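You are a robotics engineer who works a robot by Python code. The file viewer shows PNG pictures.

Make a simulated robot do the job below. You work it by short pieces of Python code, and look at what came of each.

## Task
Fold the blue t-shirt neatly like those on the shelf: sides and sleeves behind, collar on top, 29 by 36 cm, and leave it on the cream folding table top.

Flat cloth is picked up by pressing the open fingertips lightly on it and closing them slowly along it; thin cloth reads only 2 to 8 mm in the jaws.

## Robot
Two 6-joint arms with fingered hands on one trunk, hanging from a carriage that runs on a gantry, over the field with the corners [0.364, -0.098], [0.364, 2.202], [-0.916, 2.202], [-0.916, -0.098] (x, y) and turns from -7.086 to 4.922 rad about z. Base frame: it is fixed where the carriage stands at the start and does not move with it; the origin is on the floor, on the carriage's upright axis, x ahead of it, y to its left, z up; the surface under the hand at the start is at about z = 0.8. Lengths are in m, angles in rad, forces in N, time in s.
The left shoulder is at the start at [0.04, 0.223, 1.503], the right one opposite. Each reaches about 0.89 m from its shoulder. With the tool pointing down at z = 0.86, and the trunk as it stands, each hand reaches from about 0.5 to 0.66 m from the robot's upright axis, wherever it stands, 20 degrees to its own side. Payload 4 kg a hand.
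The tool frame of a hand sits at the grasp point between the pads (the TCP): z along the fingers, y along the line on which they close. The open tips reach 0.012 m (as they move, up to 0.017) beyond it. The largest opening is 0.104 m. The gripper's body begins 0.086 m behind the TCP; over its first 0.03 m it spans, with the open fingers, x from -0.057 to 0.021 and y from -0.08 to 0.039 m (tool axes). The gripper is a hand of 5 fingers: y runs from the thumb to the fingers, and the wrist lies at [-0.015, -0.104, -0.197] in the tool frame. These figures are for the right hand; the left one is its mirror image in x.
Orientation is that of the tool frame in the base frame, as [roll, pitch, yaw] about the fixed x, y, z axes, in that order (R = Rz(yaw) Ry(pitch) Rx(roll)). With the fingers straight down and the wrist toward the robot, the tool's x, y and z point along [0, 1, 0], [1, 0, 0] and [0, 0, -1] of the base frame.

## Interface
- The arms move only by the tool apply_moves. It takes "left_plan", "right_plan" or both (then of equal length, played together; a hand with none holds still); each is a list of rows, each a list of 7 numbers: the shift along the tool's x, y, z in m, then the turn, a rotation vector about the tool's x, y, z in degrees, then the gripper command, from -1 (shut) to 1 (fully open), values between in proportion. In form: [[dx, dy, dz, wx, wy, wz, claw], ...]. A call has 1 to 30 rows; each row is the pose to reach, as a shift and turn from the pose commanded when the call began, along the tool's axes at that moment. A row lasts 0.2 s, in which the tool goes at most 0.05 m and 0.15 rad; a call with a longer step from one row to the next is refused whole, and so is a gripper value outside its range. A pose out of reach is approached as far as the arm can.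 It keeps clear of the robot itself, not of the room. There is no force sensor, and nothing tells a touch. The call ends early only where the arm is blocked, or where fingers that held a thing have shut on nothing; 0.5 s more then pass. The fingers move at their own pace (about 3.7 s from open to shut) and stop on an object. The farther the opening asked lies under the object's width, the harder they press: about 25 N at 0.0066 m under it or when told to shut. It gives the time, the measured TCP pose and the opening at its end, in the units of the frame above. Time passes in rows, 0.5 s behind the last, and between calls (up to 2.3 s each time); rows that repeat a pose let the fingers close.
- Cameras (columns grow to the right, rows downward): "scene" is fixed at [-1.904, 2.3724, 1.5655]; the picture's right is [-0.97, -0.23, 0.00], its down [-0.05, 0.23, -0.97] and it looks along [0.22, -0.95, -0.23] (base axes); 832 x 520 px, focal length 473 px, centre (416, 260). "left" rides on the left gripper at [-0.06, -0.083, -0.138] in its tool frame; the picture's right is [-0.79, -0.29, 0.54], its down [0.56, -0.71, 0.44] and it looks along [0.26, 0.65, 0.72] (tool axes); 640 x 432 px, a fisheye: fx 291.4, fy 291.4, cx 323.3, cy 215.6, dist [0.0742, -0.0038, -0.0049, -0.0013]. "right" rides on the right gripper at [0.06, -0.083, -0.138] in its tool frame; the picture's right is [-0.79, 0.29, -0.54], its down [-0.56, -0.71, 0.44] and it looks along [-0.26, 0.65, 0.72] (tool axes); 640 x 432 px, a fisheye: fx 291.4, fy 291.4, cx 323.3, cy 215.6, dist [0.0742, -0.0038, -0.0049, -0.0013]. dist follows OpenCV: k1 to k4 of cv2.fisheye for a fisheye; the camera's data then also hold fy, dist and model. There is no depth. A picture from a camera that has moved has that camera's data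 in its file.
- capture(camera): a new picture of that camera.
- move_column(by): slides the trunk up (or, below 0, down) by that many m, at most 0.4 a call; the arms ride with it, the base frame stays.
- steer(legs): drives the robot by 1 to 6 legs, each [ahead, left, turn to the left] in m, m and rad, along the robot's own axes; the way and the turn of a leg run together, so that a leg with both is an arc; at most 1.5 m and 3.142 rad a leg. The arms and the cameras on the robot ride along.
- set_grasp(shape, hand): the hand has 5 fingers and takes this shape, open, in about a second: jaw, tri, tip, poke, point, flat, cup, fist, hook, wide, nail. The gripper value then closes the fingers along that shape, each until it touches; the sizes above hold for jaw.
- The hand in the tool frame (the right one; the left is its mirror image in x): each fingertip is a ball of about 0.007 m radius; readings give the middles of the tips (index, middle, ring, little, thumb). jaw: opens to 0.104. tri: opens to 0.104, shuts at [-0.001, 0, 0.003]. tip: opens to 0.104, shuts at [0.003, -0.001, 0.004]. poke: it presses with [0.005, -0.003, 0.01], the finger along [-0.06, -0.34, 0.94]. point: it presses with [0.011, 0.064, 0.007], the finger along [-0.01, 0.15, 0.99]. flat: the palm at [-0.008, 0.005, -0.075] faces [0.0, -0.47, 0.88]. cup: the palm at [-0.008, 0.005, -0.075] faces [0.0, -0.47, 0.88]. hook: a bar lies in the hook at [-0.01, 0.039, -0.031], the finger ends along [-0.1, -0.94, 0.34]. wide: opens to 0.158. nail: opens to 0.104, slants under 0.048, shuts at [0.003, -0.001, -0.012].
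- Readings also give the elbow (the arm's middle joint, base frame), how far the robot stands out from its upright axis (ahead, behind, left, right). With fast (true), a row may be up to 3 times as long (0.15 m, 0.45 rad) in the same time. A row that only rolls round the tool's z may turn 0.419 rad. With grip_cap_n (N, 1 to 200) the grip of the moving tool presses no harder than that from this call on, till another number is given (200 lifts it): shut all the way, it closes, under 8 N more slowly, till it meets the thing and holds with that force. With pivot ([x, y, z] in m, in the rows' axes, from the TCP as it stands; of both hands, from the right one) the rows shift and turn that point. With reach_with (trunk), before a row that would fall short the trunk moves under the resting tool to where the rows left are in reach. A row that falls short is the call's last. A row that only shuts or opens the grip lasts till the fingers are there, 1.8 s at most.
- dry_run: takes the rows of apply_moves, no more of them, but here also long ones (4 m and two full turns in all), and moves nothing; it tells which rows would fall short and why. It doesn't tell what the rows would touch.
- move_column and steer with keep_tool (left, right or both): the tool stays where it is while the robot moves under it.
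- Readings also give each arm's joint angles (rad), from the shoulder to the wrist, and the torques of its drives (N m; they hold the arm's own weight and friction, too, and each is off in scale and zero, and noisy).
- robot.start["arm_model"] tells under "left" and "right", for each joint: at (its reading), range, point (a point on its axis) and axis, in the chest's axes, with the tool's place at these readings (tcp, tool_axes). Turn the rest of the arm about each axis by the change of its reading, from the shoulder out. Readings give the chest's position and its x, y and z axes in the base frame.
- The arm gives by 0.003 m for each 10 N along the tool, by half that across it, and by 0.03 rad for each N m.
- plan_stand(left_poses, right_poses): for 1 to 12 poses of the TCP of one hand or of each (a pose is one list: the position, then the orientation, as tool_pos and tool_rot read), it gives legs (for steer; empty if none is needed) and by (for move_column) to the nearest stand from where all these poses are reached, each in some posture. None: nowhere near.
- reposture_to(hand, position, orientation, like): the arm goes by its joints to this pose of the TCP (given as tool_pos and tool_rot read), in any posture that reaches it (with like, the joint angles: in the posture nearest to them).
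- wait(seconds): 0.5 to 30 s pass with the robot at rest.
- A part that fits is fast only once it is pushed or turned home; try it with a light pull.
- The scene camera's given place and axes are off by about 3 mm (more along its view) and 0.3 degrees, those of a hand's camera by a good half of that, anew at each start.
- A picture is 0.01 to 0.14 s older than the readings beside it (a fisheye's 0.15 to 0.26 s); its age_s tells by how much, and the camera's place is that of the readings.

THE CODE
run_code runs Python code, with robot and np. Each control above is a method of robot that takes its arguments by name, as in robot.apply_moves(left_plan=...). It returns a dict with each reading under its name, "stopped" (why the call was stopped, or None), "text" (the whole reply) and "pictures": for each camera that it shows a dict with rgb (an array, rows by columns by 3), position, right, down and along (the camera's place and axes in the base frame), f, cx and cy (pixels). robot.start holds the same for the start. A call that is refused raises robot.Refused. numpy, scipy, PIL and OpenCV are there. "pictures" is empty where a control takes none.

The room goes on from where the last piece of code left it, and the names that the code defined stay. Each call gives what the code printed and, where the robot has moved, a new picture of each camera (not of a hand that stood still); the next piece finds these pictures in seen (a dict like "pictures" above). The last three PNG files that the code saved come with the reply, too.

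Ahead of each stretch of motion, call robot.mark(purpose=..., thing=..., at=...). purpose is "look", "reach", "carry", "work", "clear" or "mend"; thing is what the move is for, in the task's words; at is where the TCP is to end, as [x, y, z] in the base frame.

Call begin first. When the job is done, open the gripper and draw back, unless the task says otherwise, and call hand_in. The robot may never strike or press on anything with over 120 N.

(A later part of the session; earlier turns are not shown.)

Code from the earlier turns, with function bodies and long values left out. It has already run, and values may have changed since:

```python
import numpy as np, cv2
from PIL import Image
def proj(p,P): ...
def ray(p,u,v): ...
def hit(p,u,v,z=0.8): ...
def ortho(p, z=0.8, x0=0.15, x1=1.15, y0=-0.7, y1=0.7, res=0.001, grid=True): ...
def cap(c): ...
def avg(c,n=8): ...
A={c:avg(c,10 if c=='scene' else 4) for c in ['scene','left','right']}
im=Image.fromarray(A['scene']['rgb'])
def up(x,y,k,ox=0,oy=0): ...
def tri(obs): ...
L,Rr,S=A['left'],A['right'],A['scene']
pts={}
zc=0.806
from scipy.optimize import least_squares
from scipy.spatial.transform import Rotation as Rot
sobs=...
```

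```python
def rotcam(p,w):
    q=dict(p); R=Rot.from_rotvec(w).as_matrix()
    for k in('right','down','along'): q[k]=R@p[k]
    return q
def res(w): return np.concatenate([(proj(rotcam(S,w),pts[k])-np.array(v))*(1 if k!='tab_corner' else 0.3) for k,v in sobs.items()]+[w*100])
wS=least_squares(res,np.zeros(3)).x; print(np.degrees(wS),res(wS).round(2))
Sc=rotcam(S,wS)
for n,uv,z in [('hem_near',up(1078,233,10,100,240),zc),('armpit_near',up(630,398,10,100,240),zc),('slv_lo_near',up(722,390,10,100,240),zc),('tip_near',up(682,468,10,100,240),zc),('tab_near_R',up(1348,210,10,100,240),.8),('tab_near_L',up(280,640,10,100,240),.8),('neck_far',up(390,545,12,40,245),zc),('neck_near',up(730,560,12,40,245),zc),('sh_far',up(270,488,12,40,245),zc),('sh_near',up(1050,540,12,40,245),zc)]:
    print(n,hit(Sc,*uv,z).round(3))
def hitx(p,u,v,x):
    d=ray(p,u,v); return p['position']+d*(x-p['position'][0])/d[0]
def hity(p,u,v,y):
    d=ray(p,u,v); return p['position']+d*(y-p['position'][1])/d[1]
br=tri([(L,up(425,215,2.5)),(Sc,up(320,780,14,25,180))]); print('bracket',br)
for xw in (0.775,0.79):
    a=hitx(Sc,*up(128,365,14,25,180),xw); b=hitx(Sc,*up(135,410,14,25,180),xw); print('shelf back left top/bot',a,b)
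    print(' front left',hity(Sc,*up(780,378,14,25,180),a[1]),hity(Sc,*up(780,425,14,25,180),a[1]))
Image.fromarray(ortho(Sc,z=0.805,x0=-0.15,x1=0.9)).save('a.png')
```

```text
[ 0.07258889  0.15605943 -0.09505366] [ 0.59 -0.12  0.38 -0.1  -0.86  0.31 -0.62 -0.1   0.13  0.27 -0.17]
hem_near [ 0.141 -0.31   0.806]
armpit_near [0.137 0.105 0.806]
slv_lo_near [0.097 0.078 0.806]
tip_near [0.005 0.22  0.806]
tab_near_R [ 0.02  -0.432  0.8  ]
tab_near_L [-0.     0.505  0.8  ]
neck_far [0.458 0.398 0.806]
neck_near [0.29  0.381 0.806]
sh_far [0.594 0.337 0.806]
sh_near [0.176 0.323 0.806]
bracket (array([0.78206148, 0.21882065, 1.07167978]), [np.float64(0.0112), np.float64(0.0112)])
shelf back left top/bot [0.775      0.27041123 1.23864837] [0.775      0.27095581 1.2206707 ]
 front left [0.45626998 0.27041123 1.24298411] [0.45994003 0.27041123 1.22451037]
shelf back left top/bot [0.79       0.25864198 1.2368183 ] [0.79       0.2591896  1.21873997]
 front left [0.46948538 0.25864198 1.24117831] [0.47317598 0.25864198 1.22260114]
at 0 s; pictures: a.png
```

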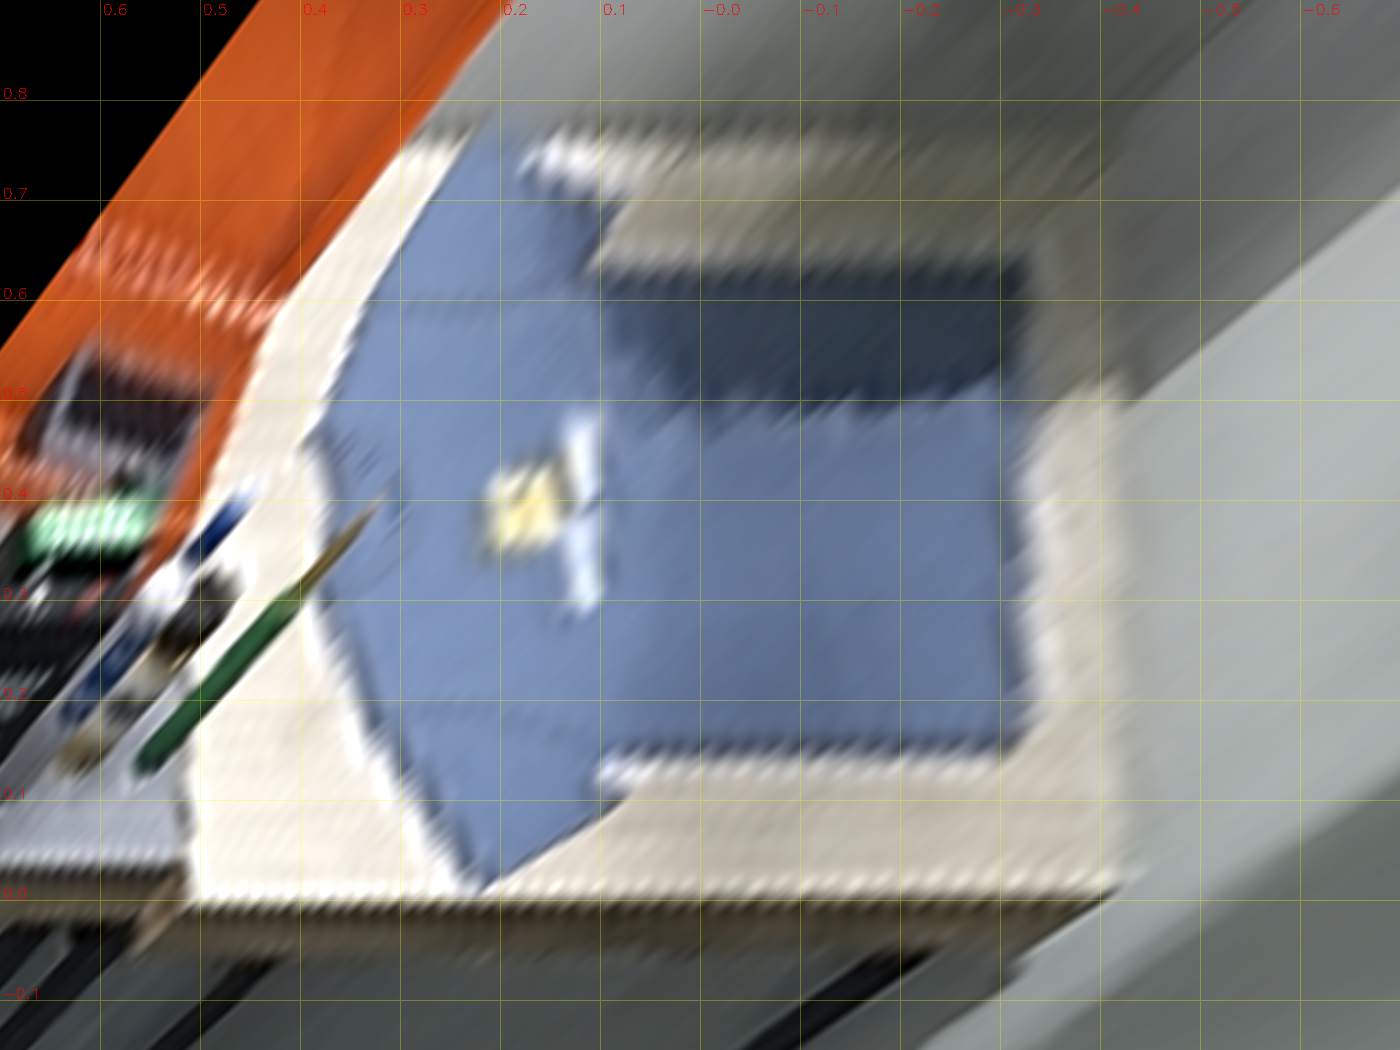

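```python
AM=robot.start['arm_model']
def fk(h,q):
    m=AM[h]; R=np.eye(3); t=np.zeros(3); P=[]
    for i in range(7):
        p=np.array(m['point'][i]); a=np.array(m['axis'][i],float)
        P.append(R@p+t)
        if np.linalg.norm(a)<0.5: continue
        Ri=Rot.from_rotvec(a/np.linalg.norm(a)*(q[i]-m['at'][i])).as_matrix()
        t=R@(p-Ri@p)+t; R=R@Ri
    return R@np.array(m['tcp'])+t, R@np.array(m['tool_axes']).T, np.array(P)
IDX=[0,1,3,4,5,6]
def Rz(a): return Rot.from_euler('z',a).as_matrix()
def ik(h,pos,Rm,base,q0=None):
    # base: x,y,heading,chest z
    m=AM[h]; B=Rz(base[2]); c=np.array([base[0],base[1],base[3]])
    pc=B.T@(np.array(pos)-c); Rc=B.T@Rm
    lo=np.array([m['range'][i][0] for i in IDX])+0.02; hi=np.array([m['range'][i][1] for i in IDX])-0.02
    q=np.array(m['at'] if q0 is None else q0,float)
    def f(x):
        qq=q.copy(); qq[IDX]=x; p,R,_=fk(h,qq)
        return np.r_[p-pc,0.2*Rot.from_matrix(R@Rc.T).as_rotvec()]
    r=least_squares(f,np.clip(q[IDX],lo+1e-4,hi-1e-4),bounds=(lo,hi),xtol=1e-6,ftol=1e-8)
    q[IDX]=r.x; P=fk(h,q)[2]@B.T+c
    return q,np.linalg.norm(r.fun),P
RD=np.array([[0,1,0],[1,0,0],[0,0,-1.]]).T
def ori(yaw=0,tilt=0,roll=0):
    # yaw about base z (deg); tilt>0: fingers point forward (along tool y), <0 trail back
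    return Rz(np.radians(yaw))@Rot.from_euler('y',-tilt,degrees=True).as_matrix()@Rot.from_euler('x',roll,degrees=True).as_matrix()@RD
print(ori(0,30)[:,2])
for cz in (1.503,1.40,1.30):
  for tilt in (0,-40,45):
    print('chest',cz,'tilt',tilt)
    for z in (0.815,0.95,1.1,1.25,1.38):
        row=''
        for d in np.arange(0.1,0.91,0.05):
            q,e,P=ik('left',[d,0.31,z],ori(0,tilt),[0,0,0,cz]); row+=('#' if e<0.002 else '.')
        print('  ',z,row)
print(np.arange(0.1,0.91,0.05))
```

```text
[ 0.5        0.        -0.8660254]
chest 1.503 tilt 0
   0.815 ##########.......
   0.95 .###########.....
   1.1 .....#########...
   1.25 .......#######...
   1.38 ...........###...
chest 1.503 tilt -40
   0.815 #######..........
   0.95 ##########.......
   1.1 .........##......
   1.25 .................
   1.38 .................
chest 1.503 tilt 45
   0.815 ########.........
   0.95 ############.....
   1.1 ...##...#######..
   1.25 ......##########.
   1.38 .........########
chest 1.4 tilt 0
   0.815 ############.....
   0.95 ..###########....
   1.1 ......########...
   1.25 ..........####...
   1.38 ............##...
chest 1.4 tilt -40
   0.815 #########........
   0.95 .##....####......
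   1.1 ..........#......
   1.25 .................
   1.38 .................
chest 1.4 tilt 45
   0.815 ###########......
   0.95 ..####...#####...
   1.1 .....###########.
   1.25 ........#########
   1.38 .........########
chest 1.3 tilt 0
   0.815 .############....
   0.95 ......########...
   1.1 .........#####...
   1.25 ...........###...
   1.38 ............#....
chest 1.3 tilt -40
   0.815 ##########.......
   0.95 ..........#......
   1.1 .................
   1.25 .................
   1.38 .................
chest 1.3 tilt 45
   0.815 .#####..######...
   0.95 .....###########.
   1.1 ........########.
   1.25 .........########
   1.38 ........########.
[0.1  0.15 0.2  0.25 0.3  0.35 0.4  0.45 0.5  0.55 0.6  0.65 0.7  0.75
 0.8  0.85 0.9 ]
at 0 s; pictures: none, as the robot has not moved
```

```python
robot.mark(purpose="reach",thing="blue t-shirt",at=[0.24,0.33,0.82])
r=robot.steer(legs=[[-0.33,0.022,0.0]])
def show(r,keys=('stopped','clock','left_tool_pos','left_tool_rot','left_width','right_tool_pos','right_tool_rot','right_width','robot x, y, heading','chest position')):
    for k in keys: print(k,r.get(k))
show(r); last=r
```

```text
stopped None
clock 2.5
left_tool_pos [0.2602, 0.1997, 0.9814]
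left_tool_rot [3.142, -0.002, 1.573]
left_width 0.1037
right_tool_pos [0.2025, -0.3172, 1.0371]
right_tool_rot [3.141, 0.0, 1.574]
right_width 0.1037
robot x, y, heading [-0.3363, 0.0219, 0.001]
chest position [-0.3366, 0.0213, 1.5027]
at 2 s; pictures: scene, right, left
```

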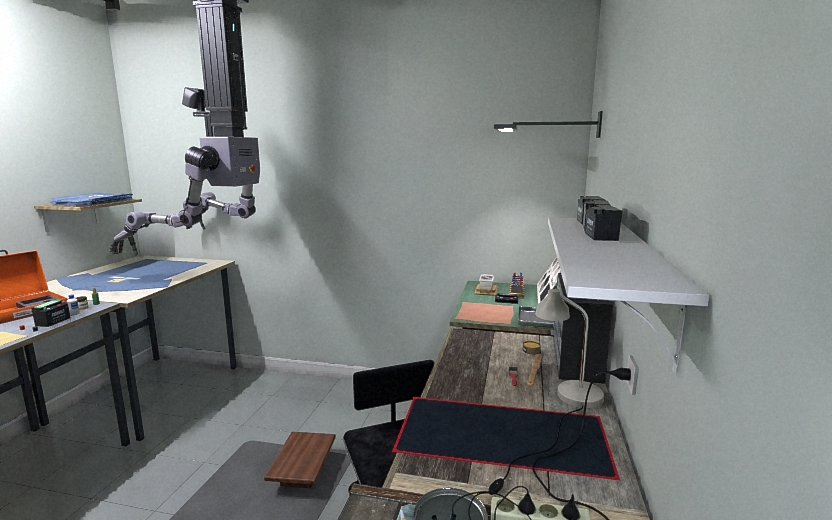

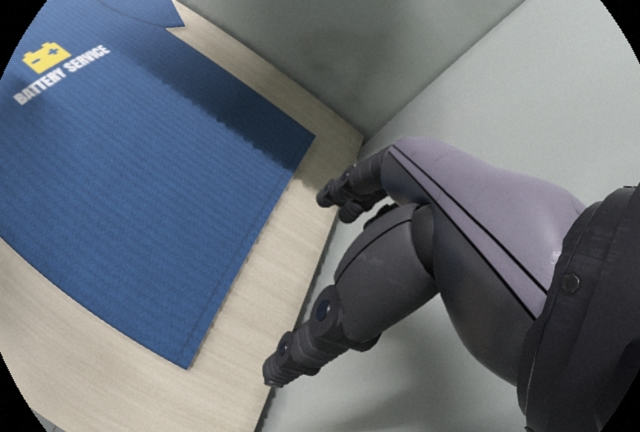

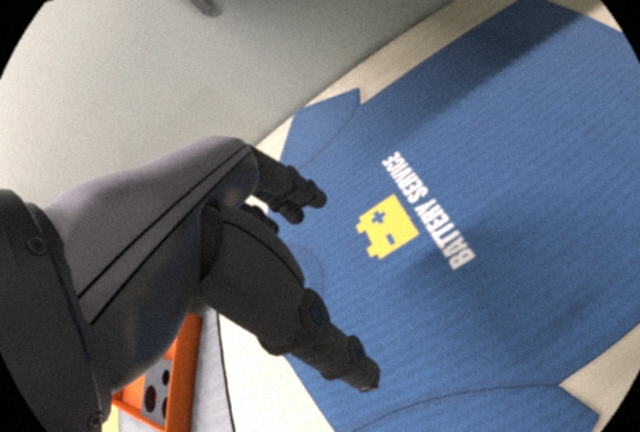

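```python
B={c:avg(c,4) for c in ['scene','left','right']}
Image.fromarray(ortho(B['left'],z=0.805,x0=-0.1,x1=0.85,y0=-0.5,y1=0.65,res=0.0008)).save('a.png')
Image.fromarray(ortho(B['right'],z=0.805,x0=-0.1,x1=0.85,y0=-0.5,y1=0.65,res=0.0008)).save('b.png')
Image.fromarray(B['scene']['rgb']).crop((0,170,260,350)).resize((1560,1080),Image.BICUBIC).save('c.png')
```

```text
at 2 s; pictures: a.png, b.png, c.png
```

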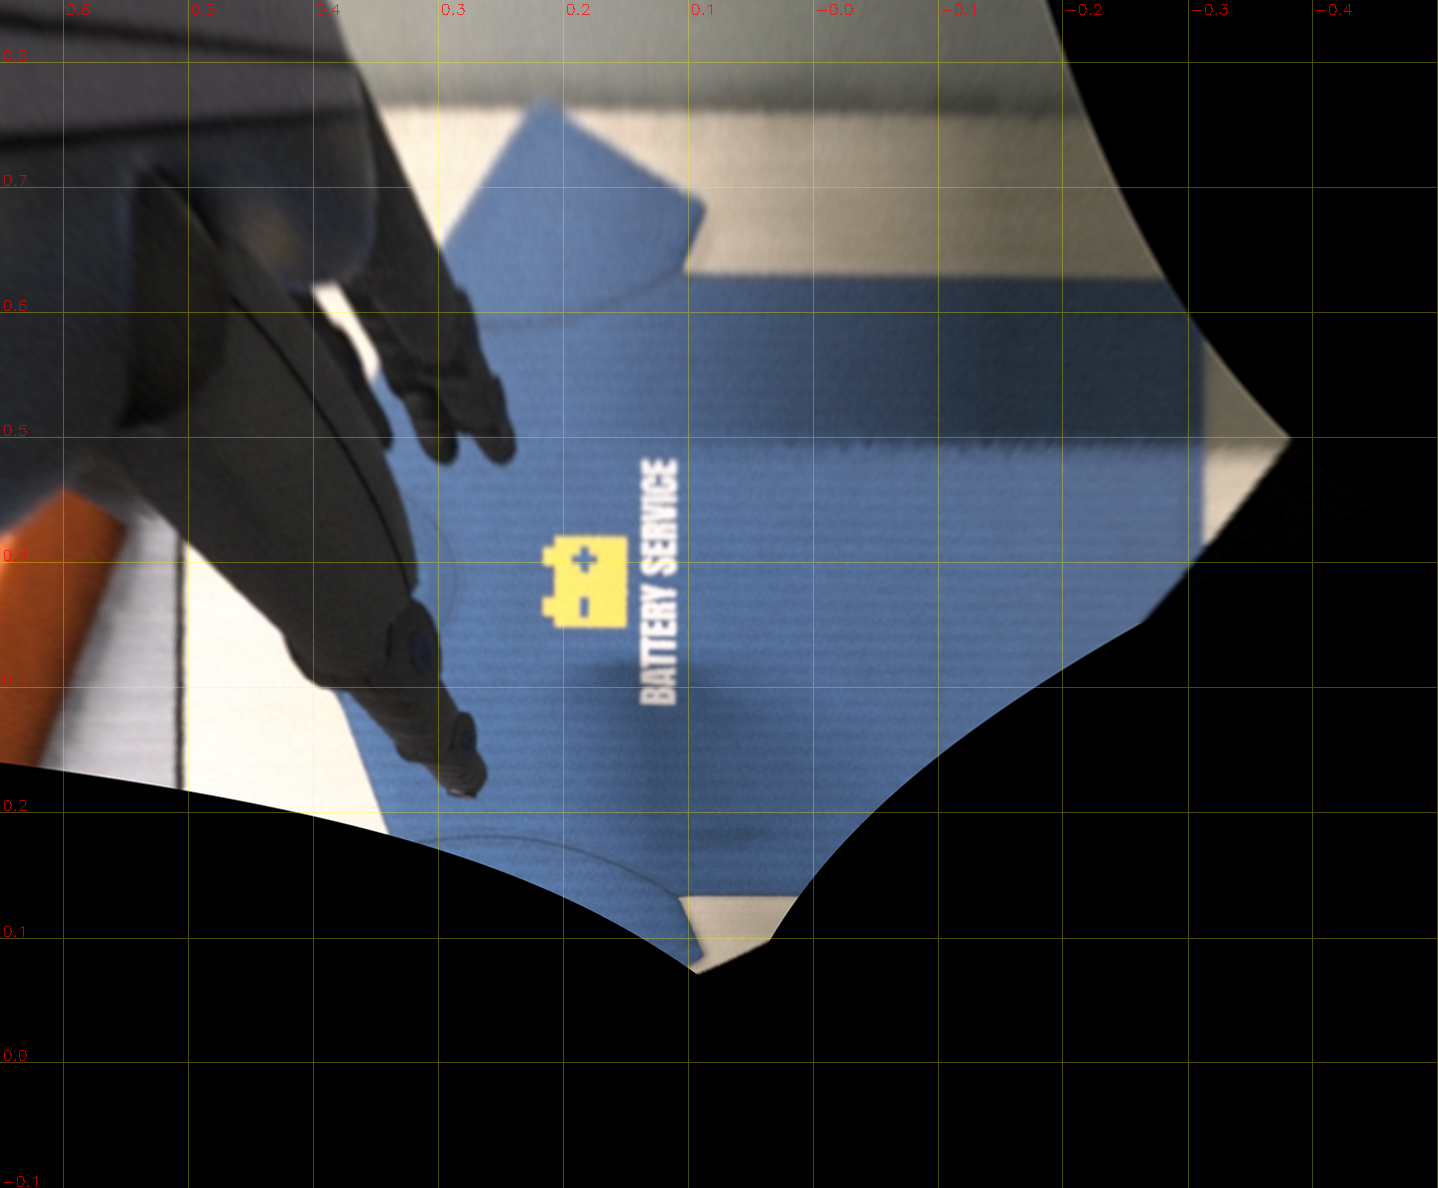

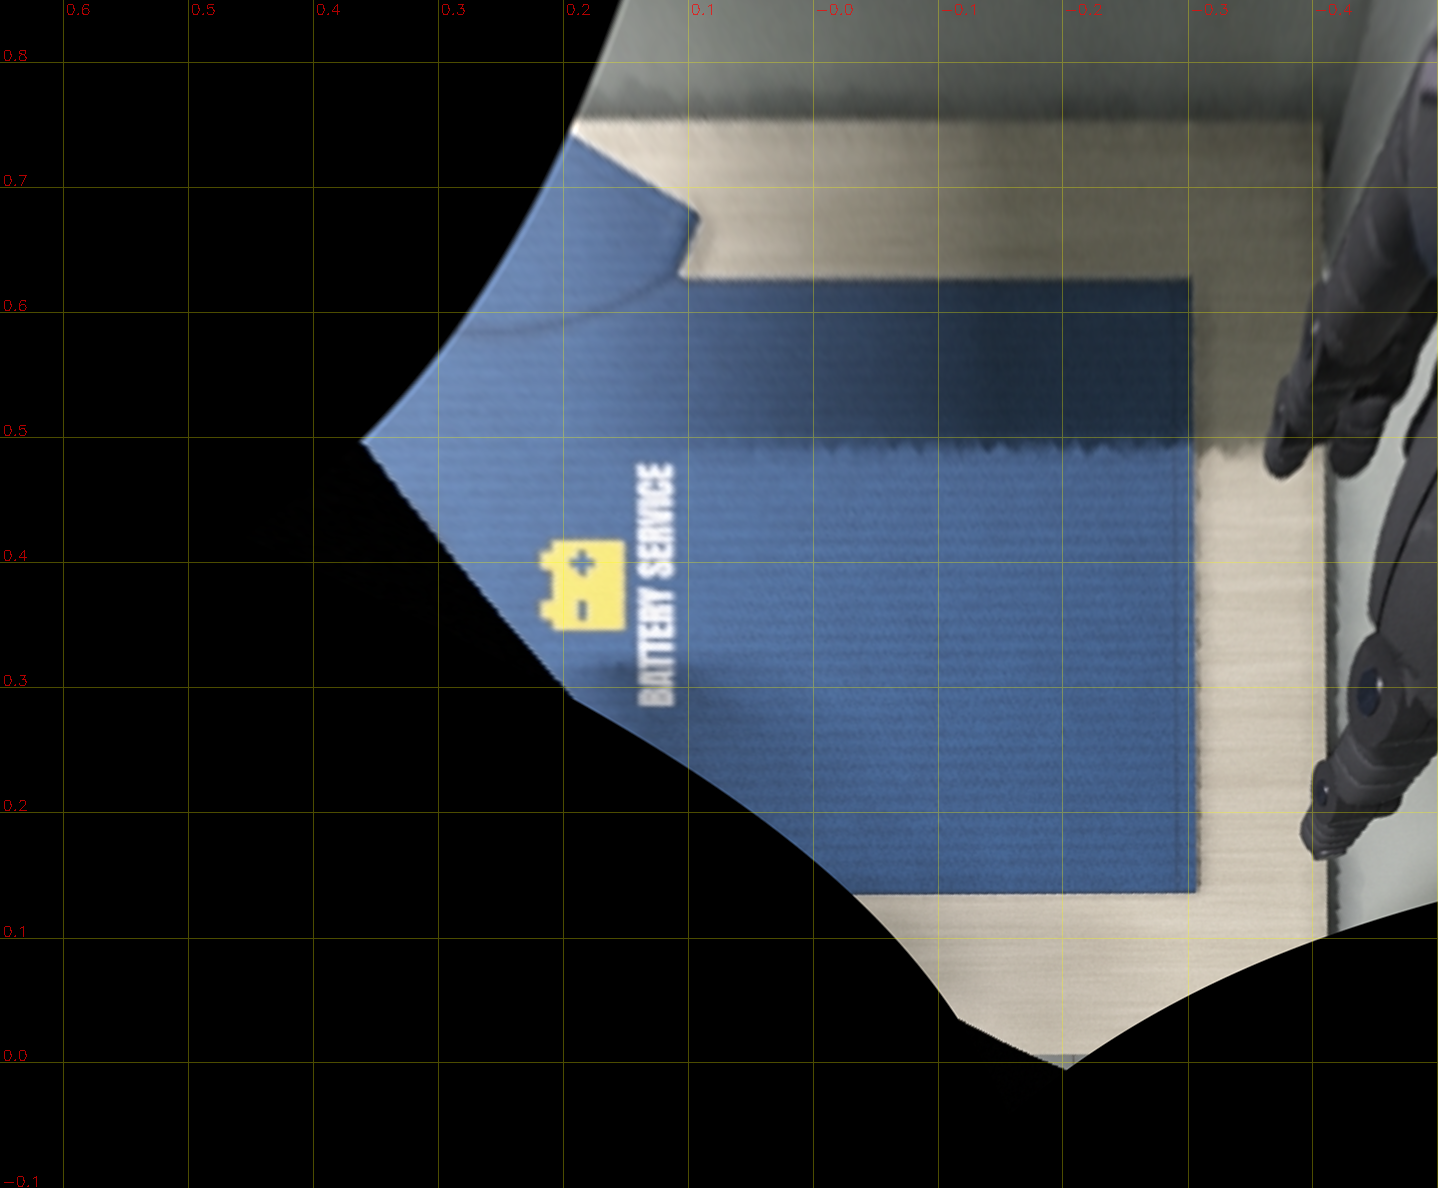

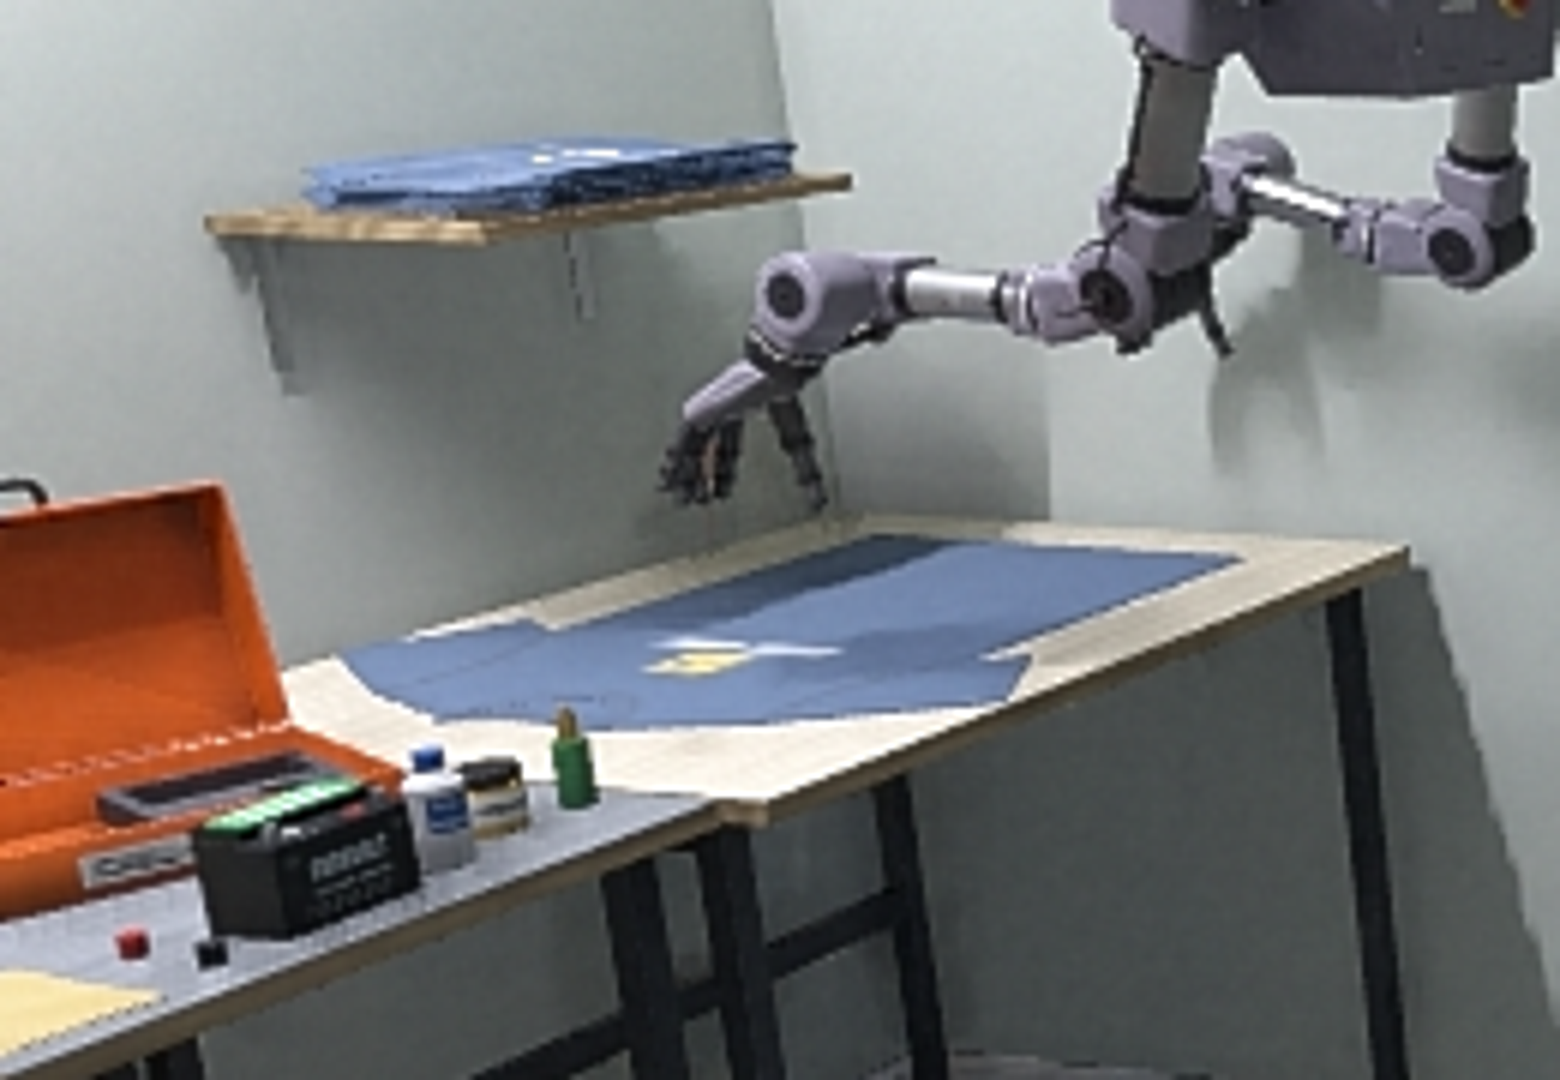

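```python
def o2p(p,c,r_,z=0.805,x1=0.85,y1=0.65,res=0.0008): return proj(p,[x1-r_*res,y1-c*res,z])
OB=[]
for n,c,r_ in [('armpit',684,272),('slv_lo',707,205),('armpitN',679,897),('slv_loN',704,957),('logo1',627,536),('logo2',627,627),('txtE',677,459),('txtB',676,704)]: OB.append(('left',B['left'],n,o2p(B['left'],c,r_)))
for n,c,r_ in [('armpit',678,279),('slv_lo',700,216),('hemF',1192,279),('hemN',1196,892),('logo1',625,540),('logo2',625,629),('txtE',673,464),('txtB',673,706),('tabC',1323,121)]: OB.append(('right',B['right'],n,o2p(B['right'],c,r_)))
for n,uv in [('slv_lo',(1122,546)),('armpit',(1139,648)),('txtE',(1327,976))]: OB.append(('left',A['left'],n,np.array(up(*uv,2.5))))
for n,uv in [('slv_lo',up(400,605,8,0,10)),('armpit',up(166,688,8,0,10)),('hemF',up(574,632,2.5)),('tabC',up(796,568,2.5))]: OB.append(('right',A['right'],n,np.array(uv)))
names=sorted({o[2] for o in OB})
def corr(p,w):
    q=dict(p); C=np.array([p['right'],p['down'],p['along']]).T
    C2=C@Rot.from_rotvec(w[:3]).as_matrix()
    q['right'],q['down'],q['along']=C2.T; q['position']=p['position']+C@w[3:6]; return q
def unpack(x):
    W={'left':x[:6],'right':x[6:12]}; zc,zt=x[12:14]
    P={n:np.r_[x[14+2*i:16+2*i],zt if n=='tabC' else zc] for i,n in enumerate(names)}; return W,P
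def f(x):
    W,P=unpack(x)
    e=[(proj(corr(p,W[h]),P[n])-uv)/0.5 for h,p,n,uv in OB]
    return np.r_[np.concatenate(e),x[0:3]/0.003,x[3:6]/0.002,x[6:9]/0.003,x[9:12]/0.002]
x0=np.r_[np.zeros(12),0.805,0.8,np.concatenate([hit([o for o in OB if o[2]==n][0][1],*[o for o in OB if o[2]==n][0][3],0.805)[:2] for n in names])]
so=least_squares(f,x0); W,PP=unpack(so.x)
cov=np.linalg.inv(so.jac.T@so.jac)
print(W,so.x[12:14],np.sqrt(np.diag(cov))[12:14],np.abs(so.fun).max())
for n in names: print(n,PP[n].round(4))
print('shelf R',hitx(Sc,*up(850,175,6,0,170),0.465),'lid',hitx(Sc,*up(220,485,6,0,170),0.55),hity(Sc,*up(220,485,6,0,170),0.6))
```

```text
{'left': array([-1.88767205e-03, -2.72070335e-03, -2.31392951e-03,  3.22336398e-05,
        3.84349958e-04,  3.01056469e-03]), 'right': array([-0.00025618,  0.00368348,  0.00290944,  0.00155518,  0.00070402,
       -0.00251785])} [0.80550985 0.80210566] [0.00176494 0.00380767] 2.636872972523406
armpit [0.6338 0.1076 0.8055]
armpitN [0.1348 0.1082 0.8055]
hemF [ 0.6323 -0.3079  0.8055]
hemN [ 0.1356 -0.3084  0.8055]
logo1 [0.4209 0.1505 0.8055]
logo2 [0.3488 0.1502 0.8055]
slv_lo [0.6815 0.0885 0.8055]
slv_loN [0.0873 0.0882 0.8055]
tabC [ 0.7643 -0.4159  0.8021]
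txtB [0.2874 0.1113 0.8055]
txtE [0.4811 0.1107 0.8055]
shelf R [ 0.465      -0.16817475  1.23957174] lid [0.55       0.47650958 1.03710607] [0.39015664 0.6        1.07152346]
at 2 s; pictures: none, as the robot has not moved
```

```python
from scipy.spatial.transform import Slerp
from scipy.interpolate import PchipInterpolator
CMD={}; CL={'left':1.0,'right':1.0}
def sync(r,hands=('left','right')):
    for h in hands: CMD[h]=(np.array(r[h+'_tool_pos']),Rot.from_euler('xyz',r[h+'_tool_rot']).as_matrix())
sync(last)
def claw(w): return float(np.clip(2*w/0.104-1,-1,1))
def torows(h,poses):
    p0,R0=CMD[h]
    return [[*(R0.T@(np.array(p)-p0)).tolist(),*np.degrees(Rot.from_matrix(R0.T@R).as_rotvec()).tolist(),float(c)] for p,R,c in poses]
def path(h,wps,n,ease=True,ts=None):
    # wps: list of (pos,R,claw); smooth curve from the commanded pose
    P=np.array([CMD[h][0]]+[w[0] for w in wps],float); Rs=[CMD[h][1]]+[w[1] for w in wps]; C=[CL[h]]+[w[2] for w in wps]
    if ts is None:
        d=np.linalg.norm(np.diff(P,axis=0),axis=1)+np.array([0.25*Rot.from_matrix(a.T@b).magnitude() for a,b in zip(Rs[:-1],Rs[1:])])+1e-4
        ts=np.r_[0,np.cumsum(d)]/d.sum()
    else: ts=np.r_[0,ts]
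    u=np.arange(1,n+1)/n
    if ease: u=0.45*u+0.55*(3*u**2-2*u**3)
    u=np.clip(u,0,1)
    pp=PchipInterpolator(ts,P)(u); rr=Slerp(ts,Rot.from_matrix(np.array(Rs)))(u).as_matrix(); cc=np.interp(u,ts,C)
    return list(zip(pp,rr,cc))
def go(left=None,right=None,dry=False,**kw):
    global last
    a={}
    if left is not None: a['left_plan']=torows('left',left)
    if right is not None: a['right_plan']=torows('right',right)
    if dry:
        r=robot.dry_run(**a); print(r['text']); return r
    r=robot.apply_moves(**a,**kw); last=r
    for h,ps in(('left',left),('right',right)):
        if ps is not None: CMD[h]=(np.array(ps[-1][0],float),ps[-1][1]); CL[h]=ps[-1][2]
    show(r)
    for h in('left','right'): print(h,'cmd',CMD[h][0].round(4),'tips',r[h+'_fingertips'],'tq',r[h+'_joint torques'],'q',r[h+'_joint angles'])
    return r
XF=0.237
pl=path('left',[([XF,0.31,0.88],RD,claw(0.08)),([XF,0.325,0.826],RD,claw(0.08))],9)
pr=path('right',[([XF,-0.287,0.88],RD,claw(0.08)),([XF,-0.285,0.826],RD,claw(0.08))],9)
go(pl,pr,dry=True)
robot.mark(purpose="reach",thing="blue t-shirt",at=[XF,0.325,0.826])
r=go(pl,pr)
```

```text
every row is in reach
left fingertips at the last pose, as now bent (base frame): [[0.295, 0.314, 0.823], [0.296, 0.335, 0.822], [0.296, 0.356, 0.826], [0.292, 0.38, 0.844], [0.178, 0.325, 0.824]]
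right fingertips at the last pose, as now bent (base frame): [[0.295, -0.274, 0.823], [0.296, -0.295, 0.822], [0.296, -0.316, 0.826], [0.292, -0.34, 0.844], [0.178, -0.285, 0.824]]
stopped None
clock 4.9
left_tool_pos [0.2363, 0.3255, 0.8254]
left_tool_rot [3.142, -0.002, 1.573]
left_width 0.0783
right_tool_pos [0.2363, -0.2851, 0.8258]
right_tool_rot [3.14, 0.0, 1.574]
right_width 0.0799
robot x, y, heading [-0.3367, 0.022, 0.001]
chest position [-0.3371, 0.0213, 1.5027]
left cmd [0.237 0.325 0.826] tips [[-0.0099, 0.0468, 0.0043], [0.0095, 0.0464, 0.004], [0.0302, 0.0483, 0.0002], [0.0533, 0.0459, -0.0137], [-0.0003, -0.0472, 0.0027]] tq [22.91, 0.2, -0.01, 6.82, -0.56, 0.67, 0.05] q [0.489, 0.051, 0.0, 0.534, 0.136, -0.379, -0.122]
right cmd [ 0.237 -0.285  0.826] tips [[0.0104, 0.046, 0.0053], [-0.0099, 0.0464, 0.0041], [-0.0299, 0.0475, -0.0003], [-0.0531, 0.0467, -0.0144], [0.0001, -0.0423, 0.004]] tq [16.23, 2.03, -0.37, 5.62, -0.62, 0.81, -0.01] q [0.478, 0.061, 0.0, 0.557, 0.161, -0.391, -0.14]
at 5 s; pictures: scene, right, left
```

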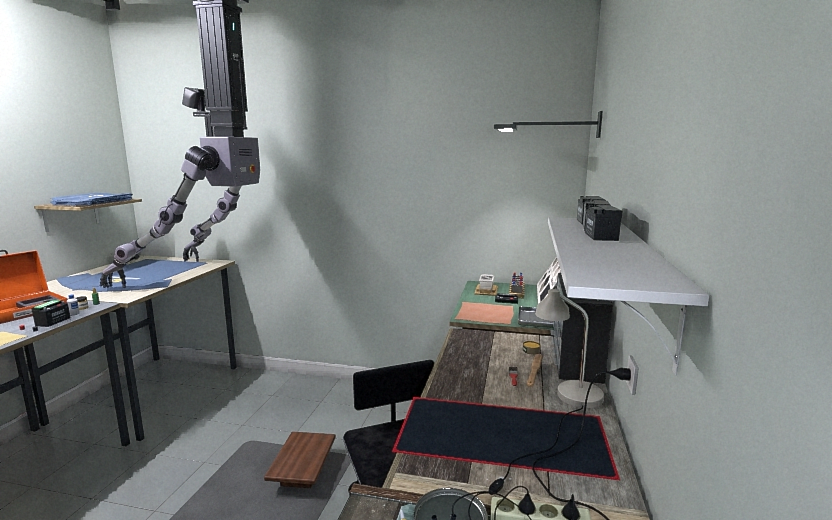

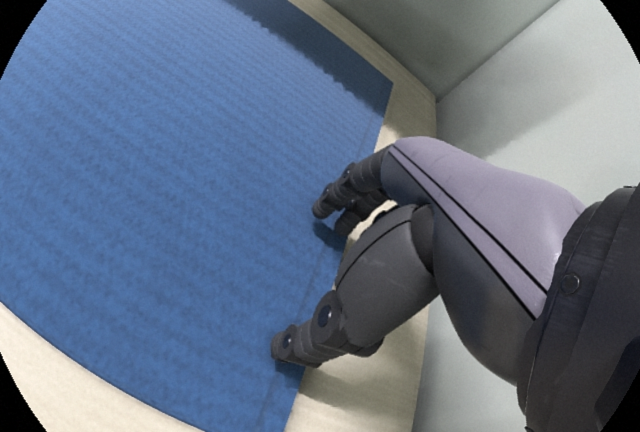

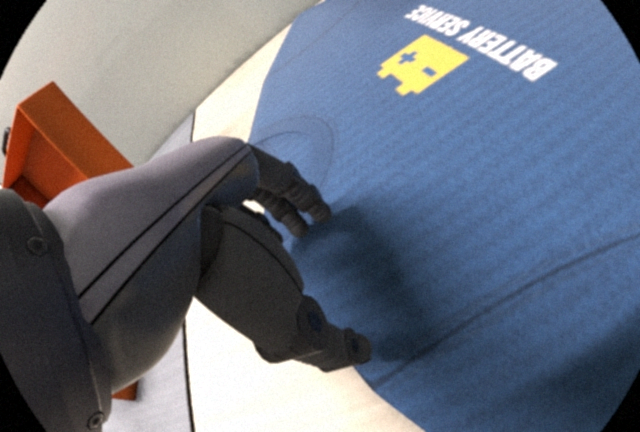

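```python
def cc(c,p=None):
    p=p or seen[c]
    return rotcam(p,wS) if c=='scene' else corr(p,W[c])
Image.fromarray(ortho(cc('left'),z=0.8055,x0=0.1,x1=0.6,y0=0.05,y1=0.55,res=0.0005)).save('a.png')
pl=path('left',[([XF,0.325,0.814],RD,claw(0.08))],3)
pr=path('right',[([XF,-0.285,0.814],RD,claw(0.08))],3)
r=go(pl,pr)
```

```text
stopped None
clock 6.0
left_tool_pos [0.2365, 0.3249, 0.8141]
left_tool_rot [3.142, -0.003, 1.571]
left_width 0.0784
right_tool_pos [0.2372, -0.2851, 0.8146]
right_tool_rot [3.14, 0.0, 1.574]
right_width 0.0792
robot x, y, heading [-0.3367, 0.022, 0.001]
chest position [-0.337, 0.0213, 1.5027]
left cmd [0.237 0.325 0.814] tips [[-0.0099, 0.0468, 0.0043], [0.0095, 0.0464, 0.004], [0.0302, 0.0483, 0.0002], [0.0533, 0.0459, -0.0137], [-0.0003, -0.0472, 0.0027]] tq [24.97, -0.24, -0.3, 5.77, -0.51, 0.52, 0.18] q [0.595, 0.049, 0.0, 0.298, 0.199, -0.253, -0.194]
right cmd [ 0.237 -0.285  0.814] tips [[0.0105, 0.0462, 0.0042], [-0.0098, 0.0475, 0.0047], [-0.0299, 0.0475, -0.0003], [-0.0531, 0.0467, -0.0144], [0.0001, -0.0476, 0.003]] tq [16.17, 2.21, -0.14, 5.23, -0.66, 0.57, 0.13] q [0.576, 0.061, 0.0, 0.339, 0.225, -0.274, -0.213]
at 6 s; pictures: scene, right, left, a.png
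```

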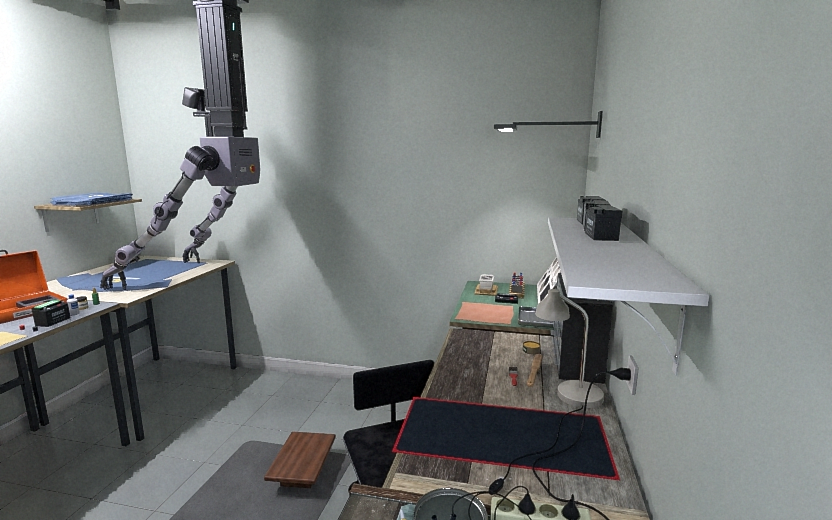

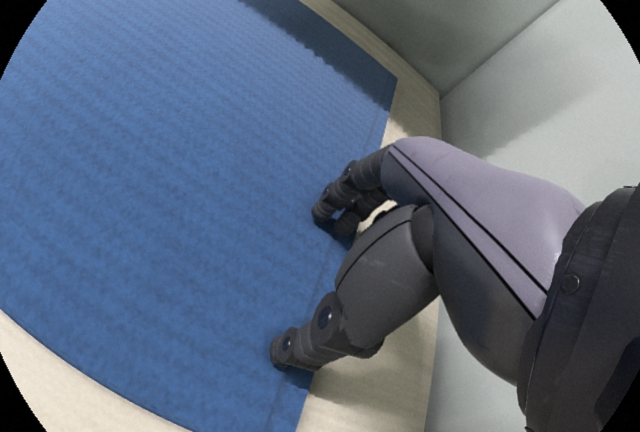

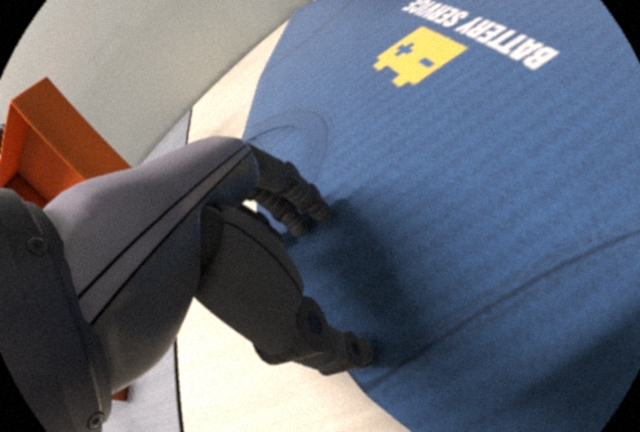

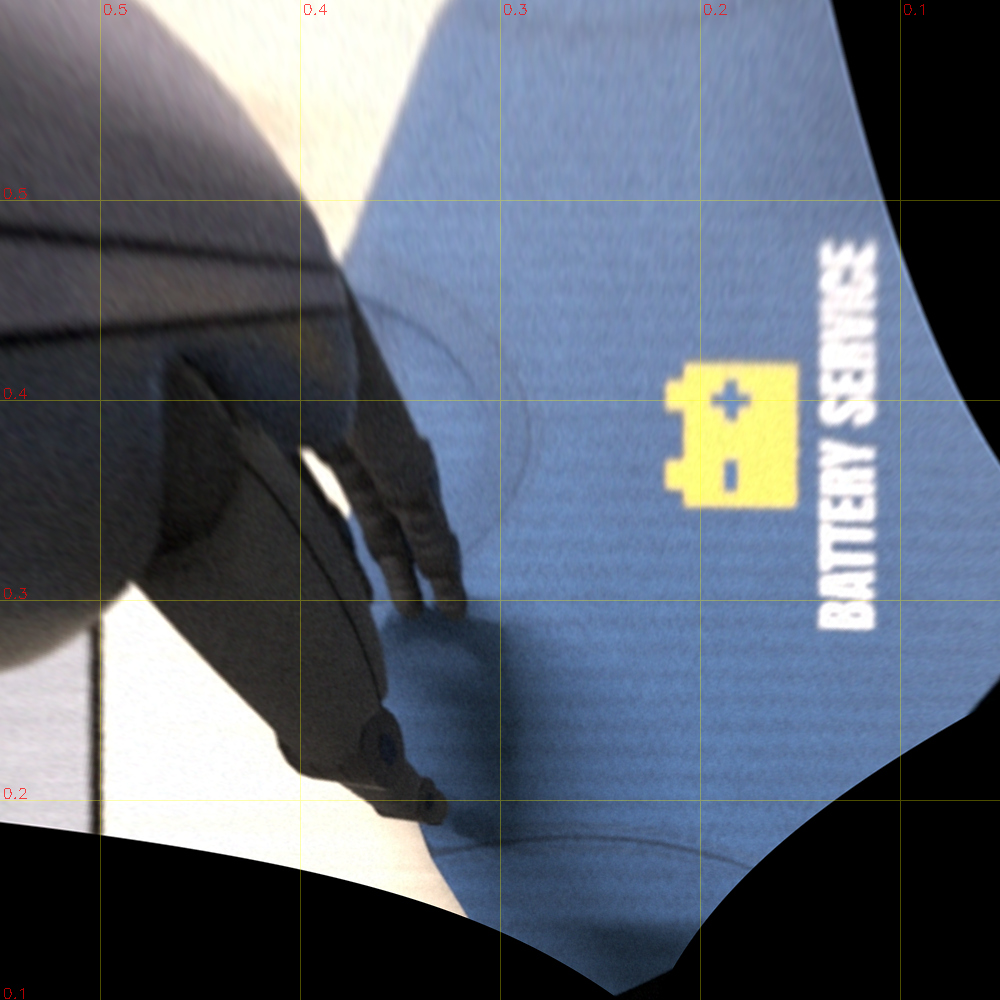

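```python
pl=[(np.array([XF,0.325,0.811]),RD,claw(0.08))]
pr=[(np.array([XF,-0.285,0.8115]),RD,claw(0.08))]
r=go(pl,pr)
def zoom(c,box,k,name,p=None):
    im=Image.fromarray((p or seen[c])['rgb']).crop(box); im.resize((im.width*k,im.height*k),Image.BICUBIC).save(name)
zoom('left',(230,160,430,410),4,'a.png',r['pictures']['left']); zoom('right',(210,160,410,410),4,'b.png',r['pictures']['right'])
```

```text
stopped None
clock 6.9
left_tool_pos [0.2367, 0.3252, 0.8137]
left_tool_rot [3.138, -0.002, 1.571]
left_width 0.0784
right_tool_pos [0.2379, -0.2855, 0.8133]
right_tool_rot [3.136, 0.002, 1.574]
right_width 0.0792
robot x, y, heading [-0.3367, 0.022, 0.001]
chest position [-0.3368, 0.0212, 1.5028]
left cmd [0.237 0.325 0.811] tips [[-0.0099, 0.0468, 0.0043], [0.0095, 0.0464, 0.004], [0.0302, 0.0483, 0.0002], [0.0533, 0.0459, -0.0137], [0.0004, -0.0478, 0.0035]] tq [22.21, 0.56, -0.15, 5.0, -0.43, 0.32, 0.09] q [0.6, 0.051, 0.0, 0.288, 0.209, -0.244, -0.204]
right cmd [ 0.237  -0.285   0.8115] tips [[0.0098, 0.0475, 0.0041], [-0.0104, 0.047, 0.0026], [-0.0299, 0.0475, -0.0003], [-0.0531, 0.0467, -0.0144], [0.0001, -0.0476, 0.003]] tq [15.69, 1.34, -0.36, 3.93, -0.54, 0.31, 0.1] q [0.663, 0.063, 0.0, 0.173, 0.323, -0.195, -0.319]
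Traceback (most recent call last):
  File "code13", line 7, in <module>
    zoom('left',(230,160,430,410),4,'a.png',r['pictures']['left']); zoom('right',(210,160,410,410),4,'b.png',r['pictures']['right'])
                                            ~~~~~~~~~~~~~^^^^^^^^
KeyError: 'left'
at 7 s; pictures: scene
```

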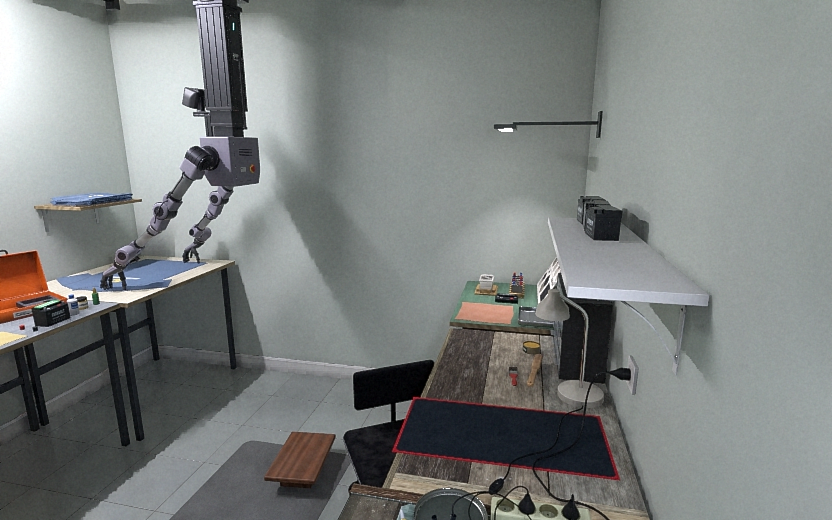

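```python
def closing(h,n=16,hold=2,dz=0.0):
    p,R=CMD[h]; c0=CL[h]
    return [(p+np.array([0,0,dz*min(1,(i+1)/n)]),R,c0+(-1-c0)*min(1,(i+1)/n)) for i in range(n+hold)]
r=go(closing('left'),closing('right'))
PL,PR=cap('left'),cap('right')
zoom('left',(180,130,480,410),4,'a.png',PL); zoom('right',(160,130,460,410),4,'b.png',PR)
```

```text
stopped None
clock 16.0
left_tool_pos [0.2369, 0.3253, 0.814]
left_tool_rot [3.14, -0.002, 1.571]
left_width 0.0101
right_tool_pos [0.2382, -0.2851, 0.8135]
right_tool_rot [3.138, 0.002, 1.574]
right_width 0.0112
robot x, y, heading [-0.3367, 0.022, 0.001]
chest position [-0.3366, 0.0212, 1.5028]
left cmd [0.237 0.325 0.811] tips [[-0.0075, 0.0129, 0.0029], [0.0094, 0.0116, 0.0024], [0.0266, 0.0099, 0.001], [0.0453, 0.0094, -0.0129], [-0.0018, -0.004, -0.0001]] tq [21.26, 0.62, -0.28, 4.9, -0.33, 0.24, -0.04] q [0.6, 0.051, 0.0, 0.29, 0.209, -0.246, -0.204]
right cmd [ 0.237  -0.285   0.8115] tips [[0.0075, 0.014, 0.0022], [-0.0102, 0.0137, 0.0044], [-0.0267, 0.0091, 0.0], [-0.0445, 0.009, -0.0118], [0.0011, -0.0042, 0.0001]] tq [15.21, 1.88, -0.43, 3.3, -0.45, 0.28, -0.01] q [0.663, 0.063, 0.0, 0.173, 0.321, -0.197, -0.316]
at 16 s; pictures: scene, right, left, a.png, b.png
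```

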